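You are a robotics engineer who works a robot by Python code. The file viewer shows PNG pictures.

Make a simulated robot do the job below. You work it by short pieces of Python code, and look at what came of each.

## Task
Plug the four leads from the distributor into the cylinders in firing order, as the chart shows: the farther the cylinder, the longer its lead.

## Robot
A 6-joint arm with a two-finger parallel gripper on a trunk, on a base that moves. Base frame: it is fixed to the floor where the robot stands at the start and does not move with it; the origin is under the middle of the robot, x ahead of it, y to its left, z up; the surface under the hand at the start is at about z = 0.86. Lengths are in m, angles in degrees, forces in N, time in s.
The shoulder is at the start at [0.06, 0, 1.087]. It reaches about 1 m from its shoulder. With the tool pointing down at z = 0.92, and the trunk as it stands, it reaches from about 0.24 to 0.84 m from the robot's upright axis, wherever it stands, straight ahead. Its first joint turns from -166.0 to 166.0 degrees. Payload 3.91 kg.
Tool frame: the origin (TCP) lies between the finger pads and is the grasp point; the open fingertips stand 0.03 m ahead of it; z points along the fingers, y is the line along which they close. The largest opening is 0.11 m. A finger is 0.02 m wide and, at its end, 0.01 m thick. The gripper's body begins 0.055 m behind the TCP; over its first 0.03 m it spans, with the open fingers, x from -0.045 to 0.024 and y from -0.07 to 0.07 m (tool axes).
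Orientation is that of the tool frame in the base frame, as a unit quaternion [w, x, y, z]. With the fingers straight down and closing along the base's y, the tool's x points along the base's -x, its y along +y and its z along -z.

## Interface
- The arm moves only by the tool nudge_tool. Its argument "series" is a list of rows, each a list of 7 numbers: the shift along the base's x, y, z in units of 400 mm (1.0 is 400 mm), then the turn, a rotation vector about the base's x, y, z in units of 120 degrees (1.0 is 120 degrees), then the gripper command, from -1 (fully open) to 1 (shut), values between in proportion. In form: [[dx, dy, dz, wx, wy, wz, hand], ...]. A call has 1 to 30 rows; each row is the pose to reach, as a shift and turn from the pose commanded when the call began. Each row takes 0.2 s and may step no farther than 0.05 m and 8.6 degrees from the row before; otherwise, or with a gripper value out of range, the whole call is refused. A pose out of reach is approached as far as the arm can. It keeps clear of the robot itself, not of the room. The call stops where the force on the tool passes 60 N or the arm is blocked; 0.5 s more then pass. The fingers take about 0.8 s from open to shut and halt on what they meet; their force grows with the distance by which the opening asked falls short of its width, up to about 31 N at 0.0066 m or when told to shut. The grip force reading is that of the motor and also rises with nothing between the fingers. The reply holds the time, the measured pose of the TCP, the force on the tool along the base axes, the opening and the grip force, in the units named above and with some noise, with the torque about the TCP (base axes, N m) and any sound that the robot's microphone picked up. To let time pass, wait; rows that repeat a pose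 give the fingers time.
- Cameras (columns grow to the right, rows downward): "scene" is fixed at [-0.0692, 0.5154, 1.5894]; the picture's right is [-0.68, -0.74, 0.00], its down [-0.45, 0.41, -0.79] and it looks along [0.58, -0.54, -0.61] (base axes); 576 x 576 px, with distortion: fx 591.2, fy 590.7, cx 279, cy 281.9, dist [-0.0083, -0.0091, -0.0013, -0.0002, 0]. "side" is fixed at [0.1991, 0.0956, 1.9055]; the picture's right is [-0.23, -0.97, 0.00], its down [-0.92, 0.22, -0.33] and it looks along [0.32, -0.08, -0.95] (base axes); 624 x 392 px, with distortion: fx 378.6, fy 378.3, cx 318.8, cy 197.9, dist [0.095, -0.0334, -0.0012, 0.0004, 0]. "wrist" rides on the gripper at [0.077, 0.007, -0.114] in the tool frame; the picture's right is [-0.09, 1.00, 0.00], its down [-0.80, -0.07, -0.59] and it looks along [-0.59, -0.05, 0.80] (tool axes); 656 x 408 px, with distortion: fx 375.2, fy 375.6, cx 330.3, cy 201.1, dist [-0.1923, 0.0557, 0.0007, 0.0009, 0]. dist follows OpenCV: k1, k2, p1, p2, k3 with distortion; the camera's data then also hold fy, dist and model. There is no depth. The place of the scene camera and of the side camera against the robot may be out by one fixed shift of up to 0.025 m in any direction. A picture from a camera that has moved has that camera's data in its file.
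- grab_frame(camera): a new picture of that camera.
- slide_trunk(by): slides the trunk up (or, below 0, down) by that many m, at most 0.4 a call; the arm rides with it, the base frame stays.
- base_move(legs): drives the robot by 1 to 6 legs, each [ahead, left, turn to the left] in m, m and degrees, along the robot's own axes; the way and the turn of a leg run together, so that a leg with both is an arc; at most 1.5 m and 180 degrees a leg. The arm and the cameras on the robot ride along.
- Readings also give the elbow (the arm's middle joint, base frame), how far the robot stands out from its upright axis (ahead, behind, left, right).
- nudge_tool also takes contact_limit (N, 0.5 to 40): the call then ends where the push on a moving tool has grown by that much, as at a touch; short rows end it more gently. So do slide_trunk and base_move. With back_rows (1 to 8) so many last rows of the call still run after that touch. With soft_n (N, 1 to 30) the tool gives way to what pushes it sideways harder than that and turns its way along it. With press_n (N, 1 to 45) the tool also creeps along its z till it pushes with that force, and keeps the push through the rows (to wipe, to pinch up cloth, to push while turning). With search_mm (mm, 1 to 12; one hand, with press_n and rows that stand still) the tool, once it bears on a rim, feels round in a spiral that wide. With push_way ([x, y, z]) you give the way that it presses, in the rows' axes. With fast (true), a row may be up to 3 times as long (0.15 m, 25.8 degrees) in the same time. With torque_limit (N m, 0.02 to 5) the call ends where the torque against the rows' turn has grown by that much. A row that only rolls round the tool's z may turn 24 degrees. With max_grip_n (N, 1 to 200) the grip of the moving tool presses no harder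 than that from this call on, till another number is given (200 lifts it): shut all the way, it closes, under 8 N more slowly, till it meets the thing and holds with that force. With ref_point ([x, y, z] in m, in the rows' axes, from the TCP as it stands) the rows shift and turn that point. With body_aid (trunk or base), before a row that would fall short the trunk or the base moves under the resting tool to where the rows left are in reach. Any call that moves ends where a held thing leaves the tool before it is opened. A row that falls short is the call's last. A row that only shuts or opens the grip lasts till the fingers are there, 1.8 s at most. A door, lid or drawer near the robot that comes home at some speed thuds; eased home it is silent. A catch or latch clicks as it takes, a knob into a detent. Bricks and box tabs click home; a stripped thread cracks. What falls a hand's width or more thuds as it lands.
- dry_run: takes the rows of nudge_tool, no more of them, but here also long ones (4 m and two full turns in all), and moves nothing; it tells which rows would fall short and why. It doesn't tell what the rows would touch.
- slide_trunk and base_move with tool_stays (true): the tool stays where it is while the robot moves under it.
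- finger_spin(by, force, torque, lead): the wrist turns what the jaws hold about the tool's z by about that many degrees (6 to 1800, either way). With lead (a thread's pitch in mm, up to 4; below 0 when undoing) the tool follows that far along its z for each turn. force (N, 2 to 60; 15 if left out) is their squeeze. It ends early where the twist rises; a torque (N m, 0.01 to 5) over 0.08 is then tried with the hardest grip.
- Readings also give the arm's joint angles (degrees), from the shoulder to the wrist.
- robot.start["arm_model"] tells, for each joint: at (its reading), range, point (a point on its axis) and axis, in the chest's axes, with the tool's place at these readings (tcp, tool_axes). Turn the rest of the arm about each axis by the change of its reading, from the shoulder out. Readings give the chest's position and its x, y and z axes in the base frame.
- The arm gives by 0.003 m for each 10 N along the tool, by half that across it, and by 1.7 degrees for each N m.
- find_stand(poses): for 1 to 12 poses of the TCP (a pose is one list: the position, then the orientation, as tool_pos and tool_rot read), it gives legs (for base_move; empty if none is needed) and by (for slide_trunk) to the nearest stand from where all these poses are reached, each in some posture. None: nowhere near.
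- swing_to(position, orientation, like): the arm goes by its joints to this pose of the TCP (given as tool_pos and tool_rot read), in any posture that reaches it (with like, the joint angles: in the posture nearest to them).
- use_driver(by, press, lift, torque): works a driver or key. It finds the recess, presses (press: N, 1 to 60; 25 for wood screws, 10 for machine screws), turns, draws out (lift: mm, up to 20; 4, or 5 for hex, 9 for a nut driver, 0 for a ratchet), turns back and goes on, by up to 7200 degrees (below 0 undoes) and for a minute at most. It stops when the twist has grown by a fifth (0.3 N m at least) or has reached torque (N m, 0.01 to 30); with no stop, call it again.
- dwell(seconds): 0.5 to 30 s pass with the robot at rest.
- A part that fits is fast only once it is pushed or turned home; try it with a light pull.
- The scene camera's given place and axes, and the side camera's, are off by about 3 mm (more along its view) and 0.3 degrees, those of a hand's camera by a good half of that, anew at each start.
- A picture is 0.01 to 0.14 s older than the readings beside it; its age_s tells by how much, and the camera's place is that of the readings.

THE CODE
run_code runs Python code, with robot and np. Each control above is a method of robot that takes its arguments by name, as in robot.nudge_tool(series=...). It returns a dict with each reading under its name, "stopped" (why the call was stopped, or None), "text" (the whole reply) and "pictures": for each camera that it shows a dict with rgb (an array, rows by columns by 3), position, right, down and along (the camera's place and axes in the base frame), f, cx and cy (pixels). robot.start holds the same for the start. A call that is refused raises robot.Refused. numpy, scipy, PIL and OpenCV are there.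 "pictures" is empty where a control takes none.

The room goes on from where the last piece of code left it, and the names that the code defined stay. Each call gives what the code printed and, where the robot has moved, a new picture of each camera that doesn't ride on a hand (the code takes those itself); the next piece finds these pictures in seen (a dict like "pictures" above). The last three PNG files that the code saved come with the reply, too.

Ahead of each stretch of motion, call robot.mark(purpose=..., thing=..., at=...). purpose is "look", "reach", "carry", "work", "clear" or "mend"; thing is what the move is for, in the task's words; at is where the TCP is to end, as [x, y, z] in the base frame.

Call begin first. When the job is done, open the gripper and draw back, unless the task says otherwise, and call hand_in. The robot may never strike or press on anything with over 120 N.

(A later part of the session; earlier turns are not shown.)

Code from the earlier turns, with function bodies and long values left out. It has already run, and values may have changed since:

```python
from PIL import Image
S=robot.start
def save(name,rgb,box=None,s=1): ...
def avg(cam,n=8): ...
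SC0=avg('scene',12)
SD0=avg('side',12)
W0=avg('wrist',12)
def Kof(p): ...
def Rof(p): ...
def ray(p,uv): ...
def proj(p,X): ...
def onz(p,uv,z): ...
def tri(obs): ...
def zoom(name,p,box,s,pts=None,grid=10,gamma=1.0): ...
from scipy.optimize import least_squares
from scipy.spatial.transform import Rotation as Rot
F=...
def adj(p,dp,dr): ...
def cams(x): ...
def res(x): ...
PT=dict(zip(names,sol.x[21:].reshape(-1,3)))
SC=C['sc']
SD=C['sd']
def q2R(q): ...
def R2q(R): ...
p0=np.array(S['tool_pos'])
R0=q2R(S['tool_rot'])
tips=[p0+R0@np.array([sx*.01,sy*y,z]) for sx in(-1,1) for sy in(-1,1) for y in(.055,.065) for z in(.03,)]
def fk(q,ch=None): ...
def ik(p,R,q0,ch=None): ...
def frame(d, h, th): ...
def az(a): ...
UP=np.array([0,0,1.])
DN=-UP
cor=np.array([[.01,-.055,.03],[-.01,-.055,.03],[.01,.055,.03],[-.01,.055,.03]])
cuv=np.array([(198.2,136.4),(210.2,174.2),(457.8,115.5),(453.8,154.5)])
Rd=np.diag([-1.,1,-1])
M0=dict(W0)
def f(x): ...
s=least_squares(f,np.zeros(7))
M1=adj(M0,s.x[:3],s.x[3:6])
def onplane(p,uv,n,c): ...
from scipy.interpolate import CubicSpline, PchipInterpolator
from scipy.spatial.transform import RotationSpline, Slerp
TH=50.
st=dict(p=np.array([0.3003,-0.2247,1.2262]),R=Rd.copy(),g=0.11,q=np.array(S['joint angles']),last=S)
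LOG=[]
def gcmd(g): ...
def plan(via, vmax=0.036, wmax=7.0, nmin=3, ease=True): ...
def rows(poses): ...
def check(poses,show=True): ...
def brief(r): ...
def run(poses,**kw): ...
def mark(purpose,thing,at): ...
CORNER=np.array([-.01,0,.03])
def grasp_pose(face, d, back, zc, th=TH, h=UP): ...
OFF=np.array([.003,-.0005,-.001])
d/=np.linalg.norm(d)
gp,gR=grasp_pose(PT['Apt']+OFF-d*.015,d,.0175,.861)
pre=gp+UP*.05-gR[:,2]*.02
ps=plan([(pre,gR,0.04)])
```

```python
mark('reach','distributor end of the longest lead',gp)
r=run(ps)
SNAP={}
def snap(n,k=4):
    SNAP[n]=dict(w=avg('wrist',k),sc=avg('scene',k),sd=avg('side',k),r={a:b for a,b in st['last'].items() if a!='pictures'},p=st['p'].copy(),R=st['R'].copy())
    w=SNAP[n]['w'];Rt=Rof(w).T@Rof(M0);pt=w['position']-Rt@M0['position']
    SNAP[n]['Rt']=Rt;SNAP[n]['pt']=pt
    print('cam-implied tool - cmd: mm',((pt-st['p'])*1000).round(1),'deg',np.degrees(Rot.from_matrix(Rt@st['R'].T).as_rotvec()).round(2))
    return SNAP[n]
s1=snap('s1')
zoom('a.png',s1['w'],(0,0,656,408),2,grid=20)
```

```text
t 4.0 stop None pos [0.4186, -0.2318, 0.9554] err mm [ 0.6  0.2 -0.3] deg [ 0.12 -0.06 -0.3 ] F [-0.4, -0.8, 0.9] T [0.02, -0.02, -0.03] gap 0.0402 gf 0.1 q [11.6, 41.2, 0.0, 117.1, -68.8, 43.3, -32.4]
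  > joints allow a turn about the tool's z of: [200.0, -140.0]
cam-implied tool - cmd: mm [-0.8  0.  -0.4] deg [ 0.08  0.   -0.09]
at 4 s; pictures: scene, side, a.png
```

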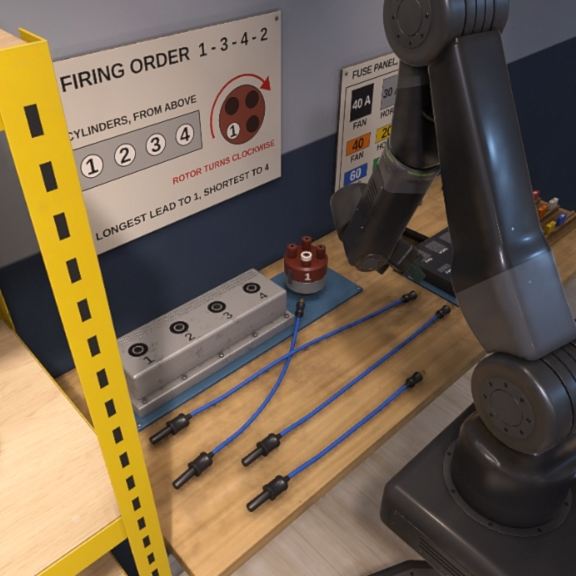

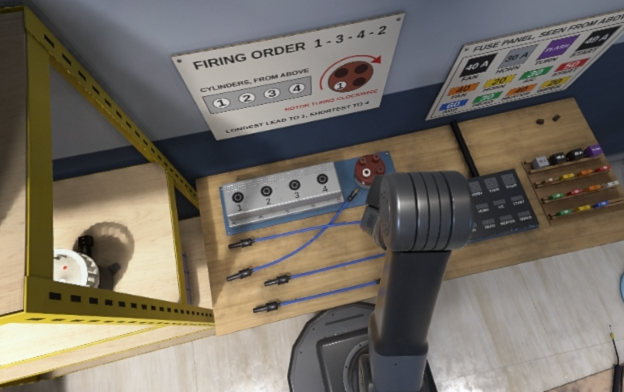

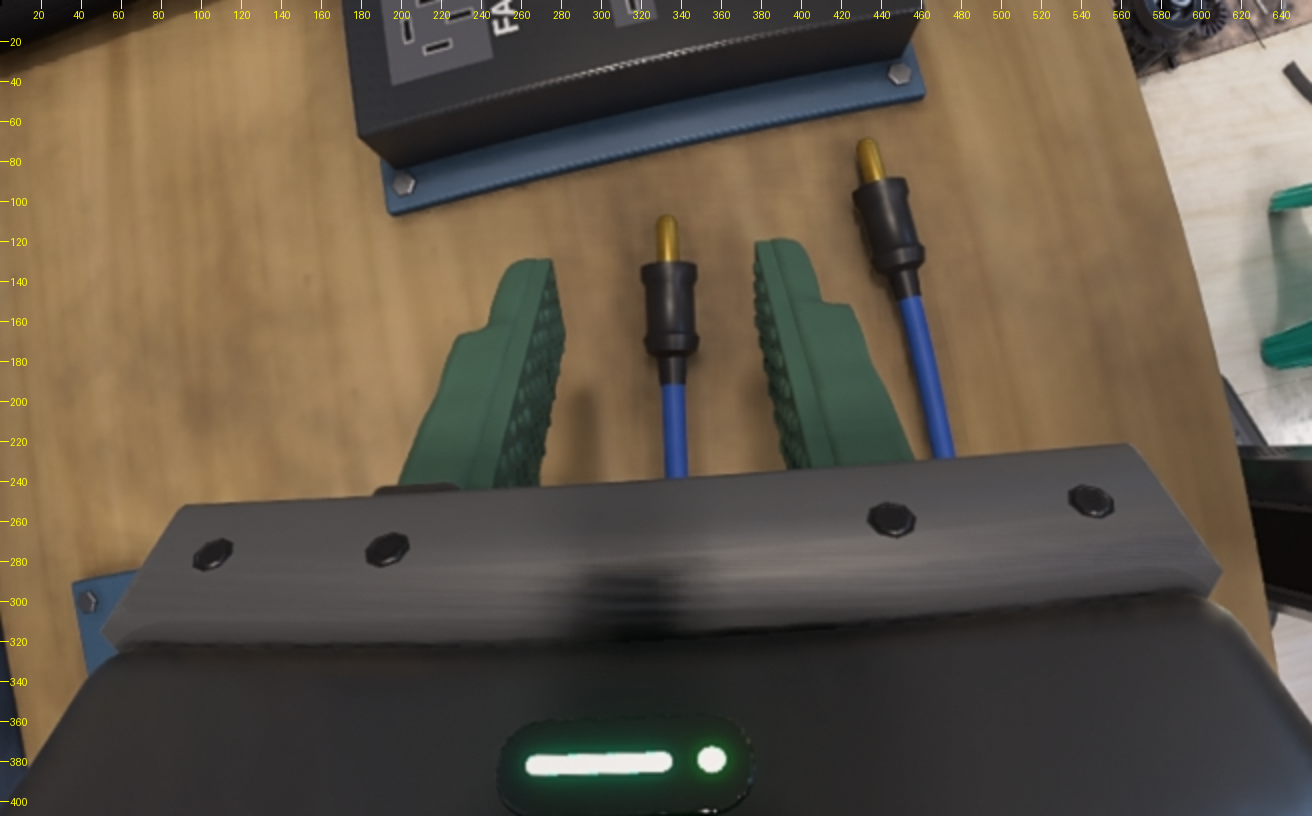

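```python
zoom('a.png',s1['w'],(265,95,405,205),8,gamma=.7)
zoom('b.png',s1['w'],(400,20,490,160),7,gamma=.7)
im=Image.new('RGB',(800,400))
zoom('t1.png',s1['w'],(180,72,220,112),10,gamma=.7);zoom('t2.png',s1['w'],(24,280,64,320),10,gamma=.7)
im.paste(Image.open('t1.png'),(0,0));im.paste(Image.open('t2.png'),(400,0))
import os;os.remove('t1.png');os.remove('t2.png');im.save('c.png')
```

```text
at 4 s; pictures: a.png, b.png, c.png
```

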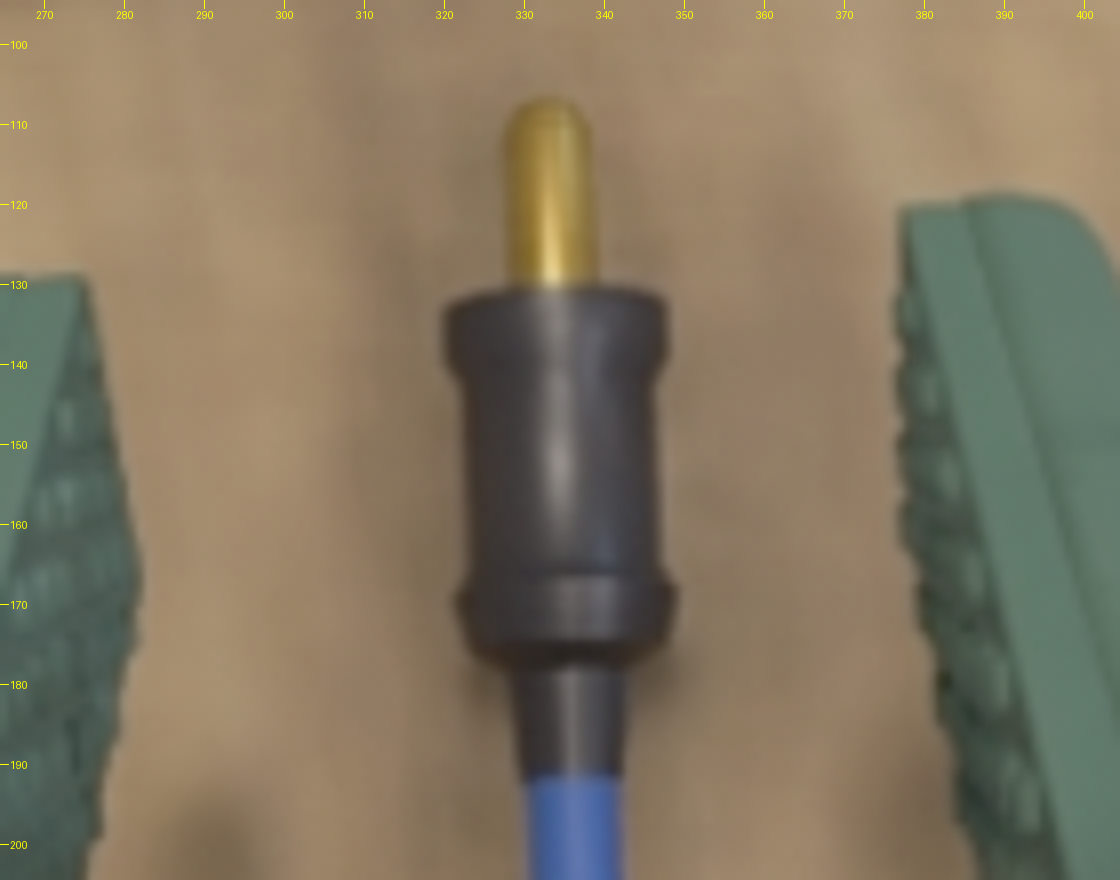

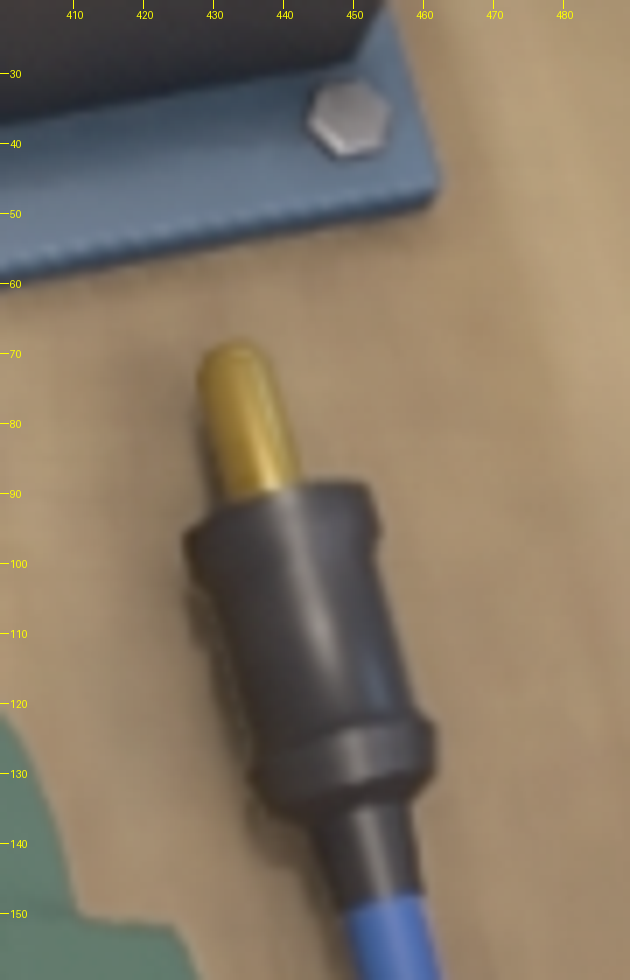

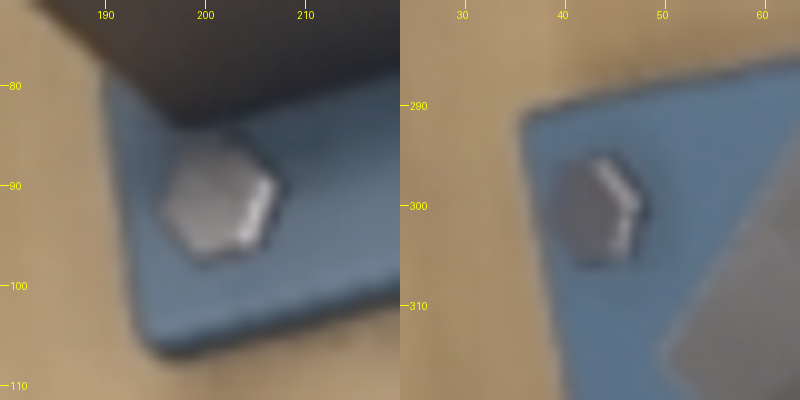

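```python
F['fFL']['s1']=(200.8,91.2);F['fNL']['s1']=(449.6,36.0);F['sNR']['s1']=(42.6,300.5)
F['Apt']['s1']=(332.9,106.6);F['Ap']['s1']=(336.0,191.3);F['Cpt']['s1']=(433,68.2);F['Cp']['s1']=(454.2,148.2)
Rt=Rof(W0).T@Rof(M0);SNAP['w0']=dict(w=W0,Rt=Rt,pt=W0['position']-Rt@M0['position'])
cor2=np.vstack([cor,[[.01,-.02,.03],[-.01,-.02,.03],[.01,.02,.03]]]);cuv2=np.vstack([cuv,[(275.2,128.9),(282.3,167),(377.2,120.3)]])
def compose(M,pt,Rt):
    q=dict(M);q['position']=pt+Rt@M['position'];q['right'],q['down'],q['along']=Rof(M)@Rt.T;return q
def bundle(verbose=True):
    global SC,SD,M1,PT,CW
    names=list(F);views=sorted({c for n in F for c in F[n]}-{'sc','sd'});nv=len(views)
    def cams(x):
        M=adj(M0,x[15:18],x[18:21])
        Cc={'sc':adj(SC0,x[0:3]+x[3:6],x[6:9]),'sd':adj(SD0,x[0:3]+x[9:12],x[12:15])}
        for i,v in enumerate(views):
            e=x[23+6*i:29+6*i];Cc[v]=compose(M,SNAP[v]['pt']+e[:3],Rot.from_rotvec(e[3:]).as_matrix()@SNAP[v]['Rt'])
        return Cc,M
    n0=23+6*nv
    def res(x):
        Cc,M=cams(x);X=x[n0:].reshape(-1,3);r=[]
        for c in Cc:
            idx=[i for i,n in enumerate(names) if c in F[n]]
            sg=np.array([(1. if names[i][0] in 'ABD' or names[i][:2] in('Cb','Cp') else .35) for i in idx])[:,None]*(1 if c in('sc','sd','w0') else 1.5)
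            r+=list(((proj(Cc[c],X[idx])-np.array([F[names[i]][c] for i in idx]))/sg).ravel())
        r+=list(x[0:3]/.015)+list(x[3:6]/.003)+list(x[6:9]/.004)+list(x[9:12]/.003)+list(x[12:15]/.004)+list(x[15:18]/.002)+list(x[18:21]/.003)
        c=cor2.copy();c[:,0]*=1+x[21];c[:,2]+=x[22]
        r+=list(((proj(M,c)-cuv2)/.6).ravel())+[x[21]/.05,x[22]/.0007]
        for i in range(nv): r+=list(x[23+6*i:26+6*i]/.0003)+list(x[26+6*i:29+6*i]/.001)
        z=lambda n:X[names.index(n),2]
        for g in(['C1','C2','C3','C4'],['T1','T2','T3','T4'],['sNR','sFR','sNL'],['b1','b2','b3','b4','b5'],['fFL','fNL']):
            r+=[(z(a)-z(g[0]))/.0003 for a in g[1:]]
        return np.array(r)
    sol=least_squares(res,np.r_[np.zeros(n0),np.array([PT[n] for n in names]).ravel()],loss='soft_l1',x_scale=.001)
    CW,M1=cams(sol.x);SC,SD=CW['sc'],CW['sd'];PT.update(zip(names,sol.x[n0:].reshape(-1,3)))
    print('cost',sol.cost,'mount',M1['position'],sol.x[18:23],'shift',sol.x[:3]);print('views',(sol.x[23:n0].reshape(-1,6)*1000).round(1))
    for n in names:
        if verbose or n in('T1','T2','T3','T4','C1','C2','C3','C4'): print(n,PT[n],' '.join(c+str(np.round(proj(CW[c],PT[n])[0]-uv,1)) for c,uv in F[n].items()))
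bundle()
w=CW['s1']
for n,uv in dict(tip=(332.9,106.6),faceL=(320.2,132.5),faceR=(347.7,131.3),midL=(322.7,152),midR=(346.6,152),rearL=(321.4,170),rearR=(349.2,168.5),end=(335.4,177.5),blue=(336,191.3),pinL=(327.6,120),pinR=(339,120),cabL=(330.5,200),cabR=(342.3,200)).items(): print(n,onz(w,uv,.867))
```

```text
cost 403.25579376456864 mount [ 0.0761  0.0066 -0.1111] [-0.0067 -0.0094 -0.0032 -0.0501  0.    ] shift [-0.0036  0.0135  0.0004]
views [[-0.1 -0.1 -0.1 -0.2  0.2  0. ]
 [ 0.1  0.1  0.1  0.4 -0.6  0.1]]
T1 [ 0.5473 -0.1057  0.9752] sc[0.1 0. ] sd[-0.   0.1] w0[0.  0.1]
T3 [ 0.5853 -0.1061  0.9752] sc[-0.   0.1] sd[ 0.1 -0.1]
T4 [ 0.5852 -0.1436  0.9752] sc[-0.   0.1] sd[ 0.1 -0. ]
T2 [ 0.547  -0.143   0.9752] sc[0.1 0.3] sd[-0.   0.2] w0[-0.   0.4]
C1 [0.5668 0.2419 0.9498] sc[-0.   0.1] sd[-0.1  0.1] w0[-0.2 -0. ]
C2 [0.5668 0.1646 0.9497] sc[0.1 0. ] sd[0. 0.] w0[0.1 0.2]
C3 [0.5665 0.0876 0.9498] sc[ 0. -0.] sd[-0.1  0. ]
C4 [0.5664 0.0104 0.9498] sc[ 0.  -0.1] sd[-0.1  0. ]
sNR [ 0.499  -0.2035  0.8742] sc[-0.6 -0.1] sd[-0.1 -0.7] w0[0.7 0.5] s1[168.7 -26.1]
sFR [ 0.631  -0.205   0.8742] sd[ 0.2 -0.1] w0[ 0.1 -0. ]
sNL [0.4997 0.294  0.8742] sc[0.2 0. ] sd[-0.4 -0.2]
fFL [ 0.4856 -0.3157  0.8721] sd[0.1 0.3] w0[ 0.  -0.8] s1[-0.6  0. ]
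fNL [ 0.3266 -0.315   0.8721] sc[ 0.2 -0.1] w0[0.1 0.1] s1[-0.  0.]
b5 [ 0.5133 -0.0246  0.8972] sc[0.  0.1] sd[ 0.  -0.1]
b4 [0.5136 0.0493 0.8972] sc[-0.1 -0. ] sd[0.2 0.1]
b3 [0.514  0.1231 0.8971] sc[ 0.1 -0.1] sd[-0.1 -0.1] w0[ 0. -0.]
b2 [0.5149 0.1977 0.8972] sc[-0.3 -0.2] sd[0.2 0.2] w0[-0.1 -0.2]
b1 [0.5153 0.2711 0.8972] sc[-0.1 -0. ] sd[0.1 0.1]
Ab [0.4594 0.2276 0.8787] sc[-0.2 -0. ] sd[0.4 0.1] w0[ 0. -0.]
Ap [ 0.4162 -0.2352  0.8755] sc[-0.3 -0.2] sd[0.2 0.1] w0[-0.6 -0.2] s1[0.1 0.5]
Bb [0.38   0.246  0.8794] sc[-0.2 -0. ] sd[0.2 0.2]
Bp [ 0.5062 -0.0476  0.8858] sc[0. 0.] sd[-0. -0.]
Cb [0.3387 0.1513 0.8775] sc[-0.2 -0.1] sd[ 0.1 -0.2] w0[-0.  -0.3]
Cp [ 0.343  -0.2453  0.8742] sc[-1.  0.] sd[-0.8 -0.2] w0[-0.8 -0. ] s1[ 0.5 -0. ]
Db [0.2775 0.1929 0.8794] sc[-0.2 -0. ] sd[0.3 0.3]
Dp [ 0.2746 -0.0676  0.8732] sc[0.3 0.1] sd[-0.4 -0.4]
Abt [0.458  0.2981 0.8788] sc[-0.1 -0. ] sd[0.2 0.2]
Bbt [0.3721 0.3159 0.8789] sc[-0. -0.] sd[0. 0.]
Cbt [0.337  0.2223 0.8781] sc[0. 0.] sd[-0. -0.]
Dbt [0.2784 0.2624 0.8781] sc[0. 0.] sd[-0. -0.]
Apt [ 0.4076 -0.284   0.8752] sc[ 0.8 -0.6] sd[-0.1  0.1] w0[-0.4 -0.3] s1[-0.4  1.1]
Bpt [ 0.54   -0.0897  0.8842] sc[-0. -0.] sd[ 0.1 -0. ] w0[ 0. -0.]
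Cpt [ 0.3433 -0.2951  0.8744] sc[-0.2 -0.2] w0[-0.5  0. ] s1[0.2 0.5]
Dpt [ 0.2739 -0.1163  0.8729] sc[0.5 0.1] sd[-0.6 -0.5]
tip [ 0.407  -0.2871  0.867 ]
faceL [ 0.418 -0.273  0.867]
faceR [ 0.4016 -0.27    0.867 ]
midL [ 0.419 -0.261  0.867]
midR [ 0.405  -0.2578  0.867 ]
rearL [ 0.4221 -0.2505  0.867 ]
rearR [ 0.4057 -0.2478  0.867 ]
end [ 0.4149 -0.2443  0.867 ]
blue [ 0.4163 -0.2362  0.867 ]
pinL [ 0.412  -0.2796  0.867 ]
pinR [ 0.4052 -0.278   0.867 ]
cabL [ 0.4206 -0.2318  0.867 ]
cabR [ 0.4137 -0.2303  0.867 ]
at 4 s; pictures: none, as the robot has not moved
```

```python
F['sFR']['s1']=F['sNR'].pop('s1')
bundle()
w=CW['s1']
for n,uv in dict(tip=(332.9,106.6),faceL=(320.2,132.5),faceR=(347.7,131.3),midL=(322.7,152),midR=(346.6,152),rearL=(321.4,170),rearR=(349.2,168.5),end=(335.4,177.5),blue=(336,191.3),pinL=(327.6,120),pinR=(339,120),cabL=(330.5,200),cabR=(342.3,200)).items(): print(n,onz(w,uv,PT['Ap'][2]))
```

```text
cost 24.165444901052766 mount [ 0.0753  0.0074 -0.1117] [-0.0023 -0.0038 -0.001  -0.0511 -0.    ] shift [-0.0056  0.0151  0.0001]
views [[-0.  -0.1 -0.   0.  -0.1 -0.1]
 [ 0.   0.   0.   0.3 -0.2  0.2]]
T1 [ 0.5476 -0.1067  0.9712] sc[ 0.  -0.1] sd[-0.1  0.1] w0[-0.  0.]
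T3 [ 0.5856 -0.1072  0.9713] sc[-0.  0.] sd[ 0.1 -0. ]
T4 [ 0.5855 -0.1449  0.9712] sc[-0. -0.] sd[0.  0.1]
T2 [ 0.5473 -0.1442  0.9713] sc[0.  0.2] sd[-0.1  0.2] w0[-0.1  0.2]
C1 [0.5675 0.2422 0.9448] sc[0.  0.1] sd[-0. -0.] w0[-0.1  0. ]
C2 [0.5675 0.1646 0.9447] sc[0.1 0.1] sd[0. 0.] w0[0.1 0.2]
C3 [0.5673 0.0871 0.9448] sc[0. 0.] sd[-0. -0.]
C4 [0.5671 0.0094 0.9448] sc[ 0. -0.] sd[-0.  0.]
sNR [ 0.4983 -0.2062  0.8688] sc[-0.1  0.1] sd[ 0.2 -0.3] w0[ 0.  -0.1]
sFR [ 0.6318 -0.2071  0.8688] sd[ 0.2 -0. ] w0[ 0.1 -0.1] s1[-0.1  0. ]
sNL [0.5    0.2947 0.8688] sc[0.2 0. ] sd[-0.4 -0.2]
fFL [ 0.4873 -0.3184  0.8675] sd[ 0.  -0.2] w0[0.2 0.2] s1[ 0.3 -0.2]
fNL [ 0.3252 -0.3175  0.8675] sc[ 0.4 -0. ] w0[ 0.1 -0.1] s1[-0.2  0.1]
b5 [ 0.5136 -0.0258  0.8921] sc[0.  0.1] sd[ 0.  -0.1]
b4 [0.5139 0.0486 0.8921] sc[-0.1 -0. ] sd[0.2 0.1]
b3 [0.5142 0.1229 0.8921] sc[ 0. -0.] sd[-0.1 -0. ] w0[-0. -0.]
b2 [0.5152 0.1978 0.8921] sc[-0.3 -0.2] sd[0.1 0.2] w0[-0.  -0.1]
b1 [0.5155 0.2717 0.8921] sc[-0.1 -0.1] sd[0.1 0.1]
Ab [0.4593 0.228  0.8736] sc[-0.2 -0.1] sd[0.3 0.1] w0[ 0.  -0.1]
Ap [ 0.4163 -0.2363  0.8705] sc[-0.9 -0.1] sd[-0.2  0.1] w0[-0.1  0.1] s1[ 0.4 -0.4]
Bb [0.3797 0.2463 0.874 ] sc[-0.1 -0. ] sd[0.2 0.2]
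Bp [ 0.5065 -0.0488  0.8807] sc[0. 0.] sd[-0. -0.]
Cb [0.3378 0.1515 0.8733] sc[-0.3 -0.3] sd[-0.1 -0.1] w0[-0.1 -0.4]
Cp [ 0.342  -0.2465  0.8701] sc[-1.2  0.1] sd[-1.  0.] w0[-0.3  0. ] s1[ 0.4 -0.6]
Db [0.2766 0.1928 0.874 ] sc[-0.2 -0. ] sd[0.3 0.3]
Dp [ 0.2736 -0.069   0.8681] sc[0.3 0. ] sd[-0.3 -0.3]
Abt [0.4582 0.2987 0.8733] sc[-0.1 -0. ] sd[0.2 0.1]
Bbt [0.3718 0.3166 0.8733] sc[-0. -0.] sd[0. 0.]
Cbt [0.3365 0.2225 0.8727] sc[0. 0.] sd[-0. -0.]
Dbt [0.2775 0.2627 0.8726] sc[0. 0.] sd[-0. -0.]
Apt [ 0.4077 -0.2864  0.8695] sc[ 0.5 -0.4] sd[-0.2  0.1] w0[-0.4 -0.2] s1[-0.2  0.6]
Bpt [ 0.5402 -0.0908  0.8795] sc[-0.1 -0. ] sd[0.1 0.1] w0[-0. -0.]
Cpt [ 0.3422 -0.2972  0.87  ] sc[-0.2 -0.2] w0[-0.4 -0. ] s1[0.2 0.3]
Dpt [ 0.2729 -0.118   0.8679] sc[0.4 0.1] sd[-0.5 -0.5]
tip [ 0.4074 -0.2864  0.8705]
faceL [ 0.4182 -0.2725  0.8705]
faceR [ 0.4021 -0.2696  0.8705]
midL [ 0.4192 -0.2607  0.8705]
midR [ 0.4055 -0.2575  0.8705]
rearL [ 0.4222 -0.2503  0.8705]
rearR [ 0.4061 -0.2476  0.8705]
end [ 0.4151 -0.2442  0.8705]
blue [ 0.4165 -0.2362  0.8705]
pinL [ 0.4123 -0.279   0.8705]
pinR [ 0.4057 -0.2775  0.8705]
cabL [ 0.4208 -0.2319  0.8705]
cabR [ 0.414  -0.2304  0.8705]
at 4 s; pictures: none, as the robot has not moved
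```

```python
d=np.array([0.4074-0.4165,-0.2864+0.2362,0]);d/=np.linalg.norm(d)
faceA=np.array([0.4102,-0.2711,0.869])
gp,gR=grasp_pose(faceA,d,.0175,.8595)
mark('reach','distributor end of the longest lead',gp)
r=run(plan([(gp+UP*.03,gR,0.036),(gp+UP*.007,gR,0.034)],vmax=.02))
r=run([(gp+UP*z,gR,0.034) for z in np.linspace(.006,0,7)],contact_limit=2.5)
print('corner',np.array(r['tool_pos'])+gR@CORNER)
s2=snap('s2',2)
print('corner by cam',s2['pt']+s2['Rt']@CORNER)
zoom('a.png',s2['w'],(230,60,430,250),5,gamma=.7)
```

```text
t 6.7 stop None pos [0.4168, -0.2403, 0.8959] err mm [ 1.4  2.1 -0. ] deg [-0.17  0.17 -0.22] F [0.2, -1.0, 0.2] T [0.0, -0.02, 0.0] gap 0.0347 gf 0.1 q [14.3, 50.2, 0.0, 116.3, -77.9, 41.2, -20.8]
  > joints allow a turn about the tool's z of: [190.0, -150.0]
t 8.6 stop None pos [0.4157, -0.2411, 0.8893] err mm [0.3 1.3 0.4] deg [-0.2   0.2  -0.16] F [-0.5, 1.4, 1.4] T [0.01, 0.01, -0.01] gap 0.0345 gf 0.1 q [14.6, 51.1, 0.0, 116.4, -79.4, 40.9, -19.3]
  > joints allow a turn about the tool's z of: [190.0, -150.0]
corner [ 0.4136 -0.2525  0.8599]
cam-implied tool - cmd: mm [-0.7 -0.2  1.4] deg [-0.14  0.2  -0.04]
corner by cam [ 0.4125 -0.2542  0.8609]
at 9 s; pictures: scene, side, a.png
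```

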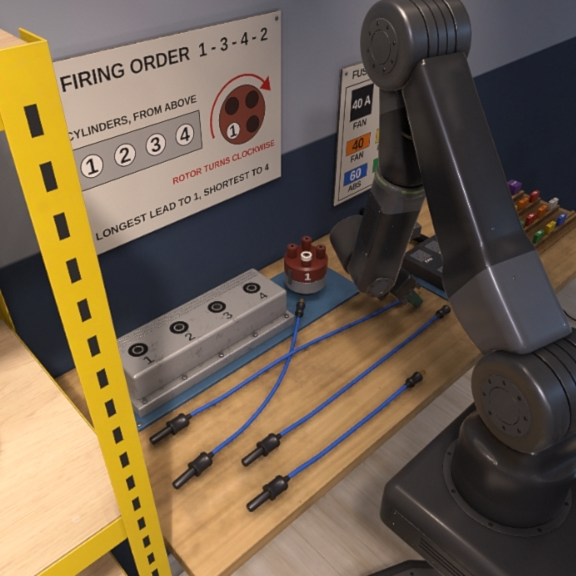

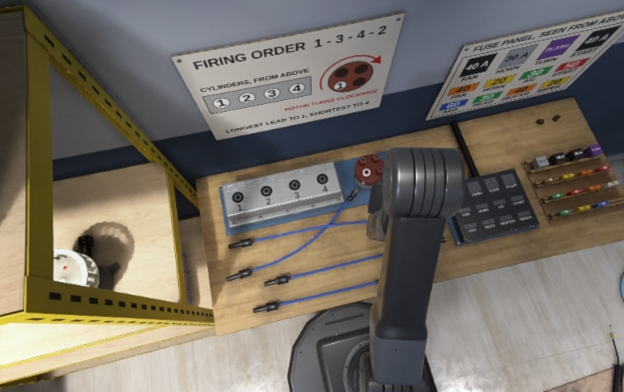

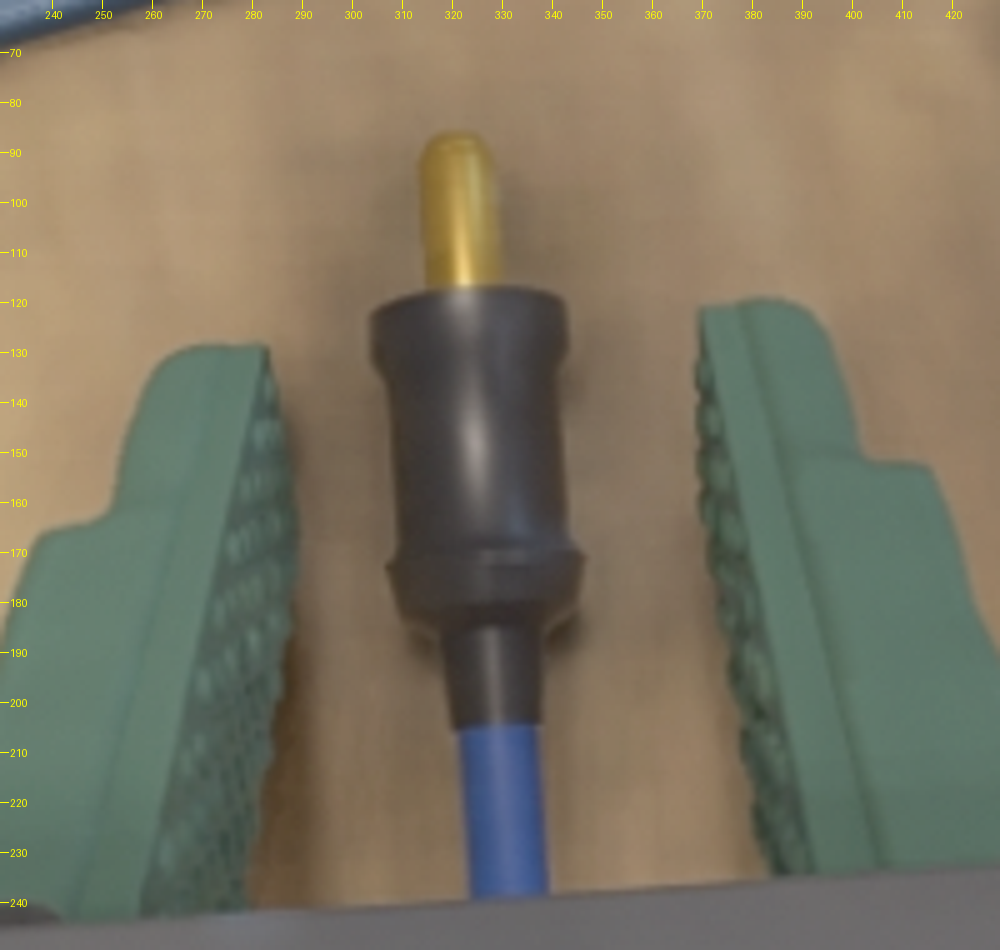

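```python
r=run([(st['p']+UP*.0003,gR,0.0)]*2)
s3=snap('s3',3)
zoom('a.png',s3['w'],(260,60,390,250),5,gamma=.7)
```

```text
t 9.3 stop None pos [0.4158, -0.2409, 0.8897] err mm [0.4 1.5 0.5] deg [-0.2   0.2  -0.16] F [-0.3, 0.3, -0.5] T [-0.01, 0.02, 0.0] gap 0.0151 gf 31.2 q [14.5, 51.1, 0.0, 116.4, -79.2, 40.9, -19.6]
  > joints allow a turn about the tool's z of: [190.0, -150.0]
cam-implied tool - cmd: mm [-0.6  0.1  1.5] deg [-0.1   0.26 -0.04]
at 9 s; pictures: scene, side, a.png
```

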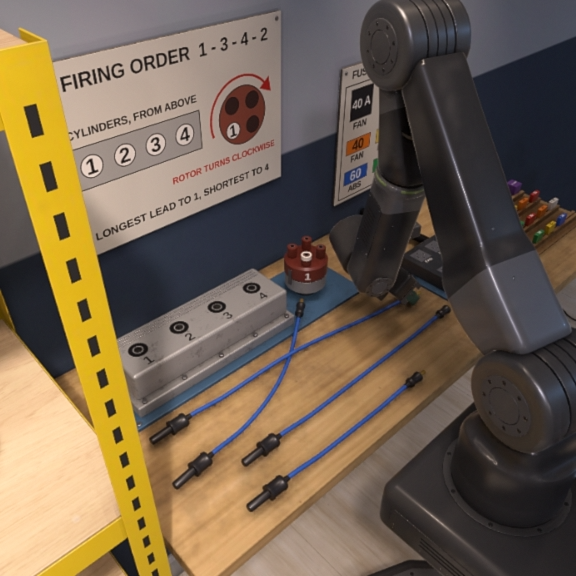

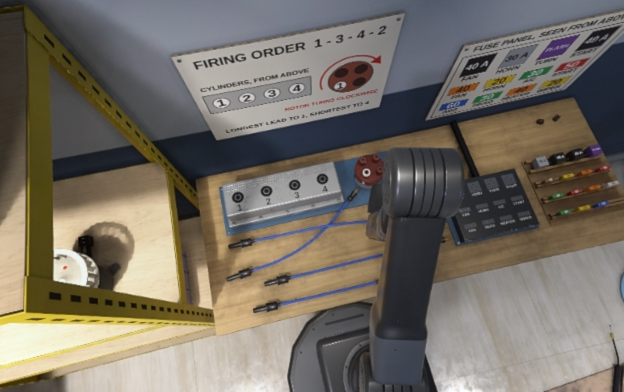

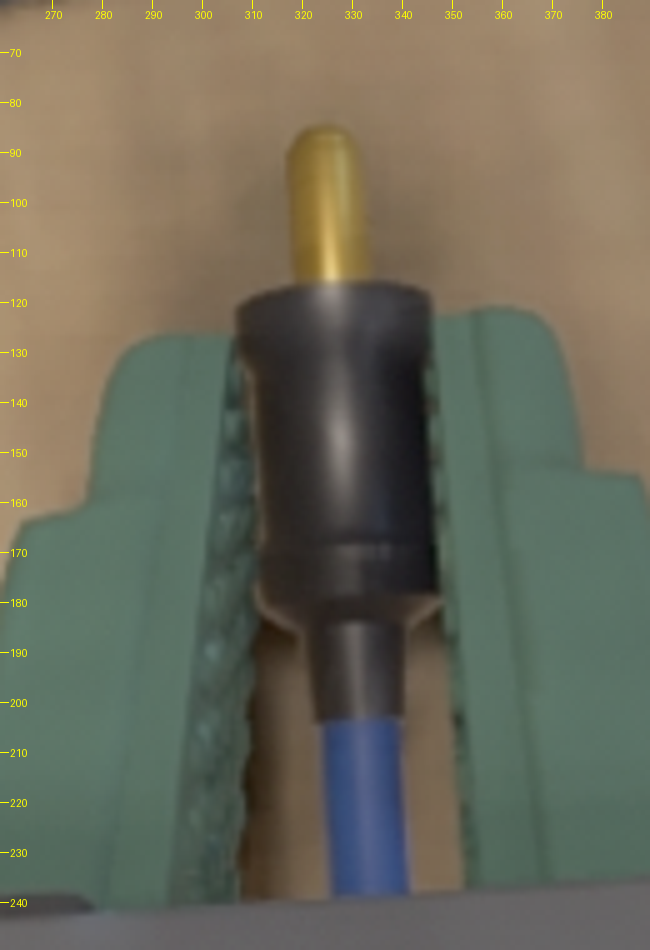

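```python
def wcam(s): return compose(M1,s['pt'],s['Rt'])
def totool(s,X): return s['Rt'].T@(X-s['pt'])
w=wcam(s3)
tipw=onz(w,(324.3,84.5),.8695);bl=onz(w,(331.3,203.2),.8695)
tipT=totool(s3,tipw);print(tipT,totool(s3,bl),np.linalg.norm(tipw-bl))
tipT[1]=0
def tip_pose(X,R,tipT): return X-R@tipT
def slerp(Ra,Rb,t): return Slerp([0,1],Rot.from_matrix([Ra,Rb]))(t).as_matrix()
RI=frame(DN,az(265),TH)
t0=st['p']+st['R']@tipT;t1=PT['T1']+UP*.014
via=[]
for X,f in[(t0+np.array([.002,.008,.035]),.05),(np.array([.455,-.215,.975]),.45),(np.array([.515,-.14,1.005]),.85),(t1,1)]:
    R=slerp(st['R'],RI,f);via.append((tip_pose(X,R,tipT),R,0.))
ps=plan(via,vmax=.03);check(ps)
print(np.array([p+R@tipT for p,R,g in ps]))
mark('carry','distributor end of the longest lead to tower 1',tip_pose(PT['T1']-UP*.015,RI,tipT))
r=run(ps)
s4=snap('s4',4)
zoom('a.png',s4['w'],(0,0,656,408),2,grid=20)
```

```text
[0.0211 0.0005 0.0456] [-0.0181 -0.0001  0.0125] 0.05129745878936699
16 rows; q min [  14.   32.    0.   72.  -78.   37. -125.] max [ 26.  49.   0. 117.  46.  87. -22.] end [  26.   47.    0.   72.   46.   87. -125.] max step [ 2.  5.  0.  5. 16.  5. 17.]
wrist min [ 0.4382 -0.2844  1.0582] max [ 0.532  -0.1143  1.2379]
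[[ 0.4075 -0.2855  0.8767]
 [ 0.4085 -0.2818  0.8941]
 [ 0.4117 -0.2732  0.9143]
 [ 0.4182 -0.2626  0.9309]
 [ 0.4272 -0.2505  0.946 ]
 [ 0.4375 -0.2375  0.9591]
 [ 0.4482 -0.2241  0.9697]
 [ 0.4582 -0.2106  0.9773]
 [ 0.4683 -0.1972  0.9844]
 [ 0.4788 -0.1836  0.9915]
 [ 0.4899 -0.1696  0.9977]
 [ 0.5019 -0.1551  1.0025]
 [ 0.515  -0.14    1.005 ]
 [ 0.5303 -0.1238  0.999 ]
 [ 0.5417 -0.1125  0.99  ]
 [ 0.5476 -0.1067  0.9852]]
t 13.0 stop None pos [0.5454, -0.1293, 1.0319] err mm [-0.3 -1.3  1.2] deg [ 0.16  0.13 -0.48] F [0.2, 0.3, -0.1] T [-0.05, 0.07, 0.01] gap 0.0151 gf 30.5 q [26.5, 46.3, 0.0, 72.1, 45.7, 86.5, -124.6]
  > joints allow a turn about the tool's z of: [290.0, -40.0]
cam-implied tool - cmd: mm [-1.5 -2.   0.2] deg [-0.    0.06 -0.34]
at 13 s; pictures: scene, side, a.png
```

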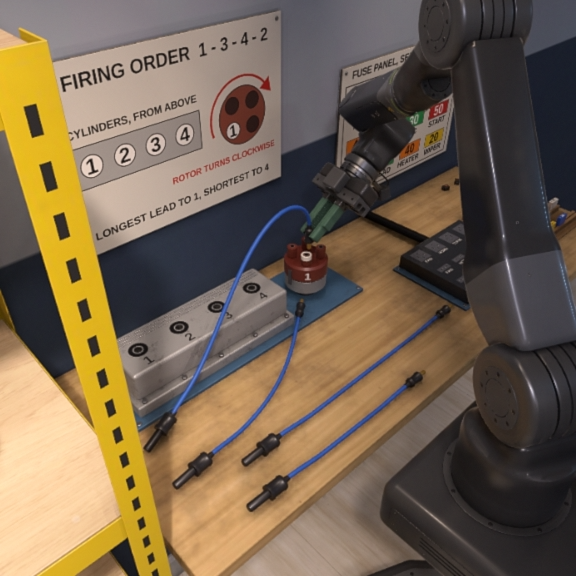

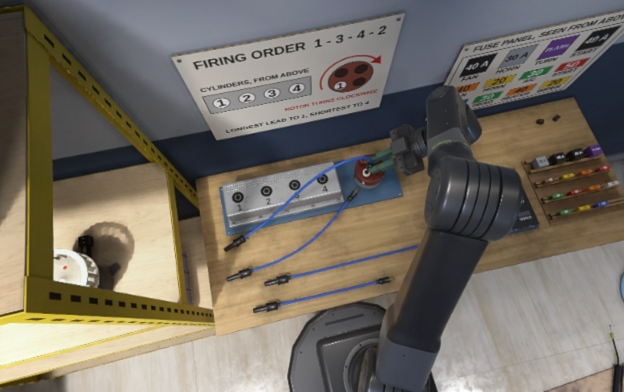

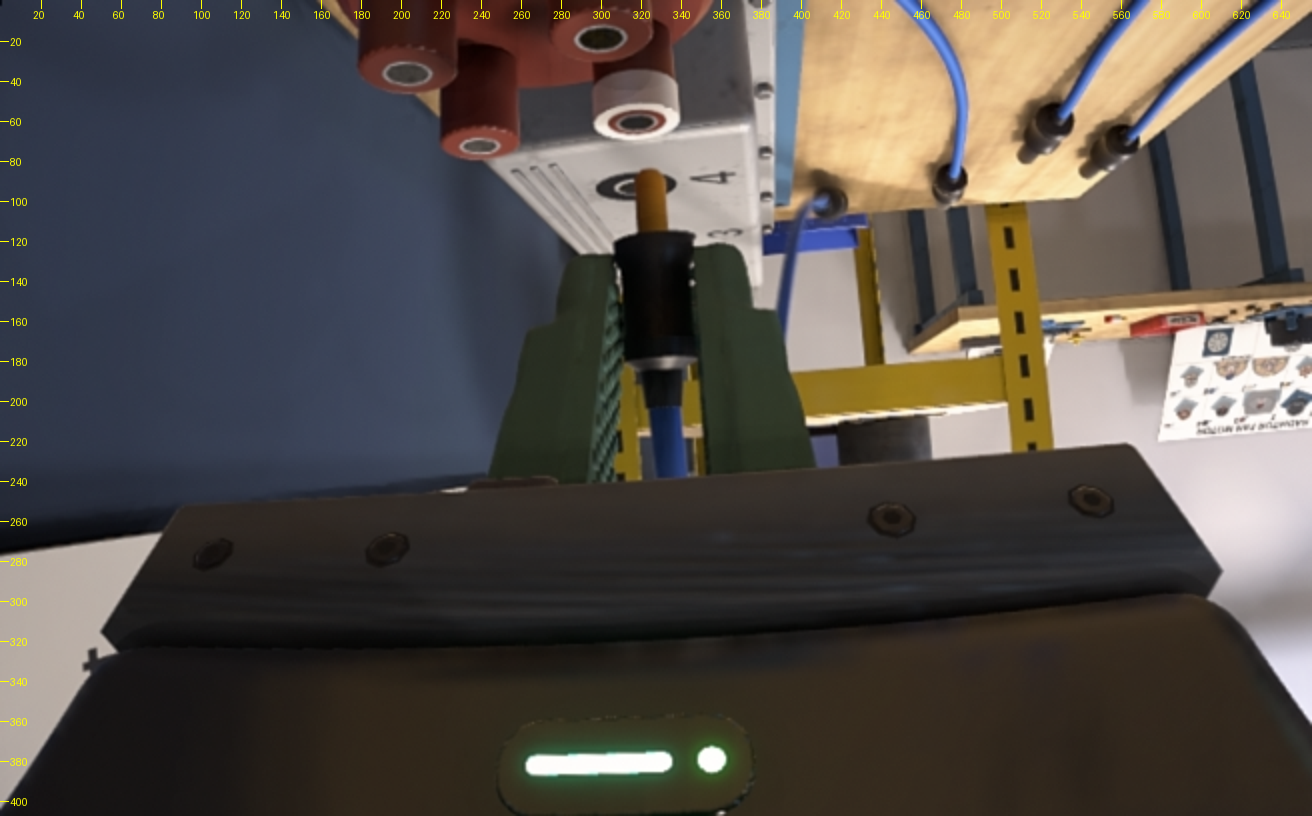

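```python
w=wcam(s4);tw=s4['pt']+s4['Rt']@tipT;print('tip',tw)
zoom('a.png',s4['w'],(170,0,360,130),6,gamma=.7,pts=proj(w,[PT['T%d'%i] for i in(1,2,3,4)]+[tw,PT['C4']]))
zoom('b.png',s4['sc'],(275,195,345,275),12,gamma=.7,pts=proj(SC,[tw,PT['T1']]))
```

```text
tip [ 0.5462 -0.1087  0.9855]
at 13 s; pictures: a.png, b.png
```

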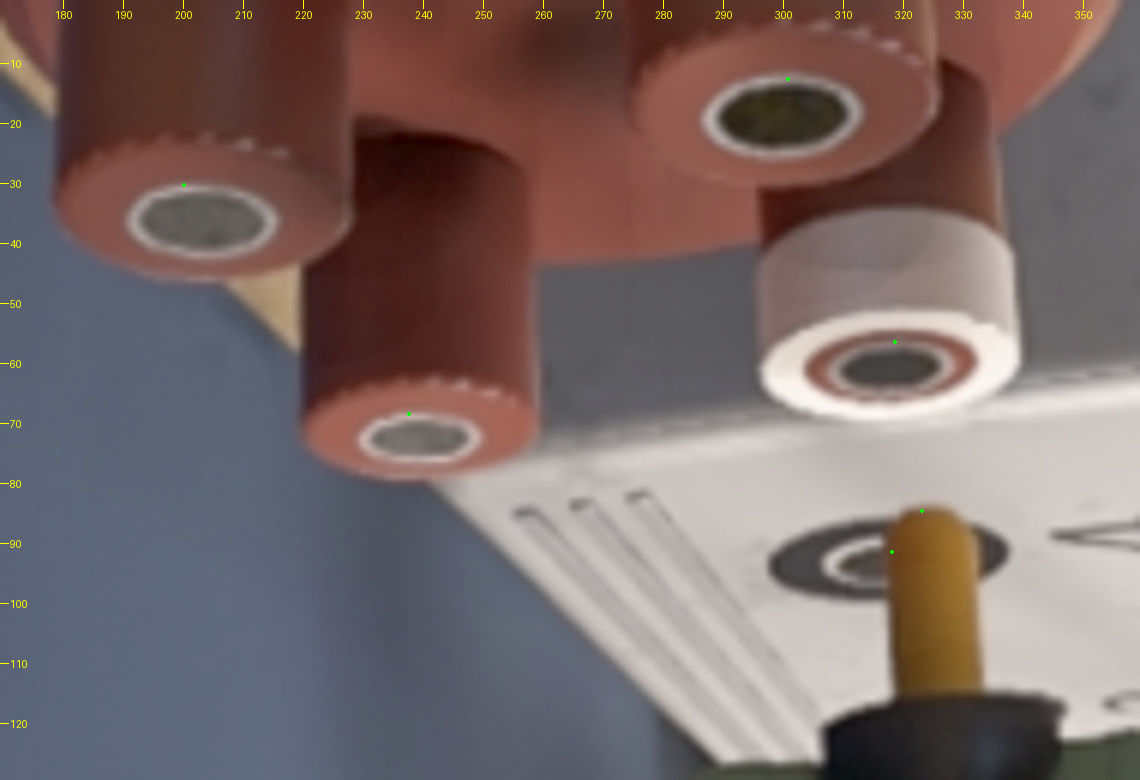

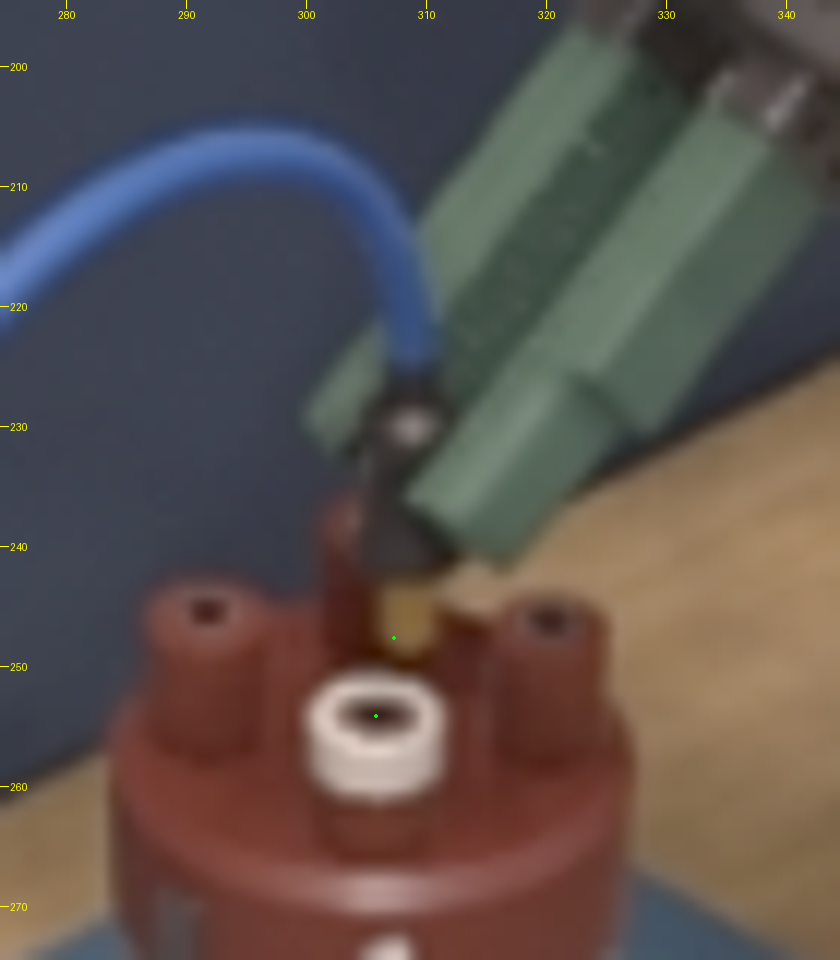

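```python
for n,uv in dict(T1=(317.7,60.7),T2=(299.8,18.7),T3=(239.3,72.3),T4=(203.0,36.2),C4=(317.5,92.7)).items(): F[n]['s4']=uv
bundle(False)
print(PT['Ap'],PT['Cp'],PT['Ab'])
w=CW['s4']
# centre of the pin's round end, and the black/blue border
a,e=tri([(w,(324.8,91.3)),(SC,(308.4,246.3))]);print('pin end centre',a,e)
b,e=tri([(w,(331.8,202.7)),(SC,(308.8,225.0))]);print('border',b,e,(a-b)/np.linalg.norm(a-b),np.linalg.norm(a-b))
w3=wcam(s3)
for z in(.869,.8705,.872):
    t=totool(s3,onz(w3,(324.3,84.5),z));print(z,t,s4['pt']+s4['Rt']@t)
```

```text
cost 27.647680117258904 mount [ 0.0758  0.0073 -0.1125] [-0.0028 -0.0055 -0.0011 -0.0468 -0.0006] shift [-0.0055  0.0163  0.0019]
views [[ 0.1 -0.1  0.1 -0.  -0.3  0. ]
 [-0.1 -0.1 -0.1  0.1  0.  -0. ]
 [ 0.1  0.2  0.   0.6 -0.1  0.4]]
T1 [ 0.5481 -0.1062  0.9728] sc[ 0.  -0.3] sd[-0. -0.] w0[0.1 0.3] s4[ 0.2 -0.1]
T3 [ 0.5854 -0.1062  0.9728] sc[0.1 0.1] sd[0.  0.1] s4[-0.1  0.1]
T4 [ 0.5851 -0.1436  0.9729] sc[0.  0.1] sd[-0.1  0.3] s4[-0.1 -0. ]
T2 [ 0.5478 -0.1436  0.9729] sc[-0. -0.] sd[-0.1  0.1] w0[0.1 0.5] s4[ 0.1 -0.2]
C1 [0.568  0.2432 0.9459] sc[-0.   0.1] sd[-0.1 -0. ] w0[-0.1 -0. ]
C2 [0.568  0.1655 0.9459] sc[0.1 0.1] sd[ 0. -0.] w0[0.  0.1]
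C3 [0.5678 0.0879 0.9459] sc[0. 0.] sd[-0. -0.]
C4 [0.5677 0.01   0.9458] sc[ 0. -0.] sd[ 0. -0.] s4[0.  0.2]
[ 0.4165 -0.2358  0.8718] [ 0.3422 -0.246   0.8712] [0.4598 0.2289 0.8747]
pin end centre [ 0.5456 -0.1099  0.9891] [array([-0.4,  0.4]), array([0.1, 0.1])]
border [ 0.5456 -0.1083  1.0362] [array([ 1. , -1.4]), array([-0.2, -0.4])] [ 0.     -0.033  -0.9995] 0.04711467731172915
0.869 [0.0209 0.0004 0.046 ] [ 0.5458 -0.1082  0.9854]
0.8705 [0.0214 0.0005 0.0445] [ 0.5456 -0.1097  0.986 ]
0.872 [0.0219 0.0006 0.0429] [ 0.5454 -0.1112  0.9865]
at 13 s; pictures: none, as the robot has not moved
```

```python
tipT=totool(s3,onz(w3,(324.3,84.5),.8705));tipT[1]=0.0003
tw=np.array([.5456,-.1098,.9858])
dlt=PT['T1']+UP*.0015-tw
p_a=st['p'].copy()
r=run([(p_a+dlt*np.array(k),RI,0.) for k in[(.6,.6,.3),(1,1,.7),(1,1,1)]])
s5=snap('s5',3)
w=wcam(s5);tw=s5['pt']+s5['Rt']@tipT;print('tip',tw,(tw-PT['T1'])*1000)
zoom('a.png',s5['w'],(270,40,380,140),8,gamma=.7,pts=proj(w,[PT['T1'],tw]))
zoom('b.png',s5['sc'],(285,215,335,270),14,gamma=.7,pts=proj(SC,[tw,PT['T1']]))
```

```text
t 14.3 stop None pos [0.5496, -0.1245, 1.0193] err mm [ 1.4 -0.2  0.1] deg [-0.01  0.25 -0.34] F [0.6, 0.3, 0.4] T [-0.05, -0.03, 0.01] gap 0.0151 gf 30.8 q [26.0, 47.4, 0.0, 72.2, 45.9, 85.3, -125.2]
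  > joints allow a turn about the tool's z of: [290.0, -40.0]
cam-implied tool - cmd: mm [-1.8 -2.   0.4] deg [ 0.04  0.14 -0.31]
tip [ 0.5479 -0.1061  0.9747] [-0.2153  0.0749  1.8883]
at 15 s; pictures: scene, side, a.png, b.png
```

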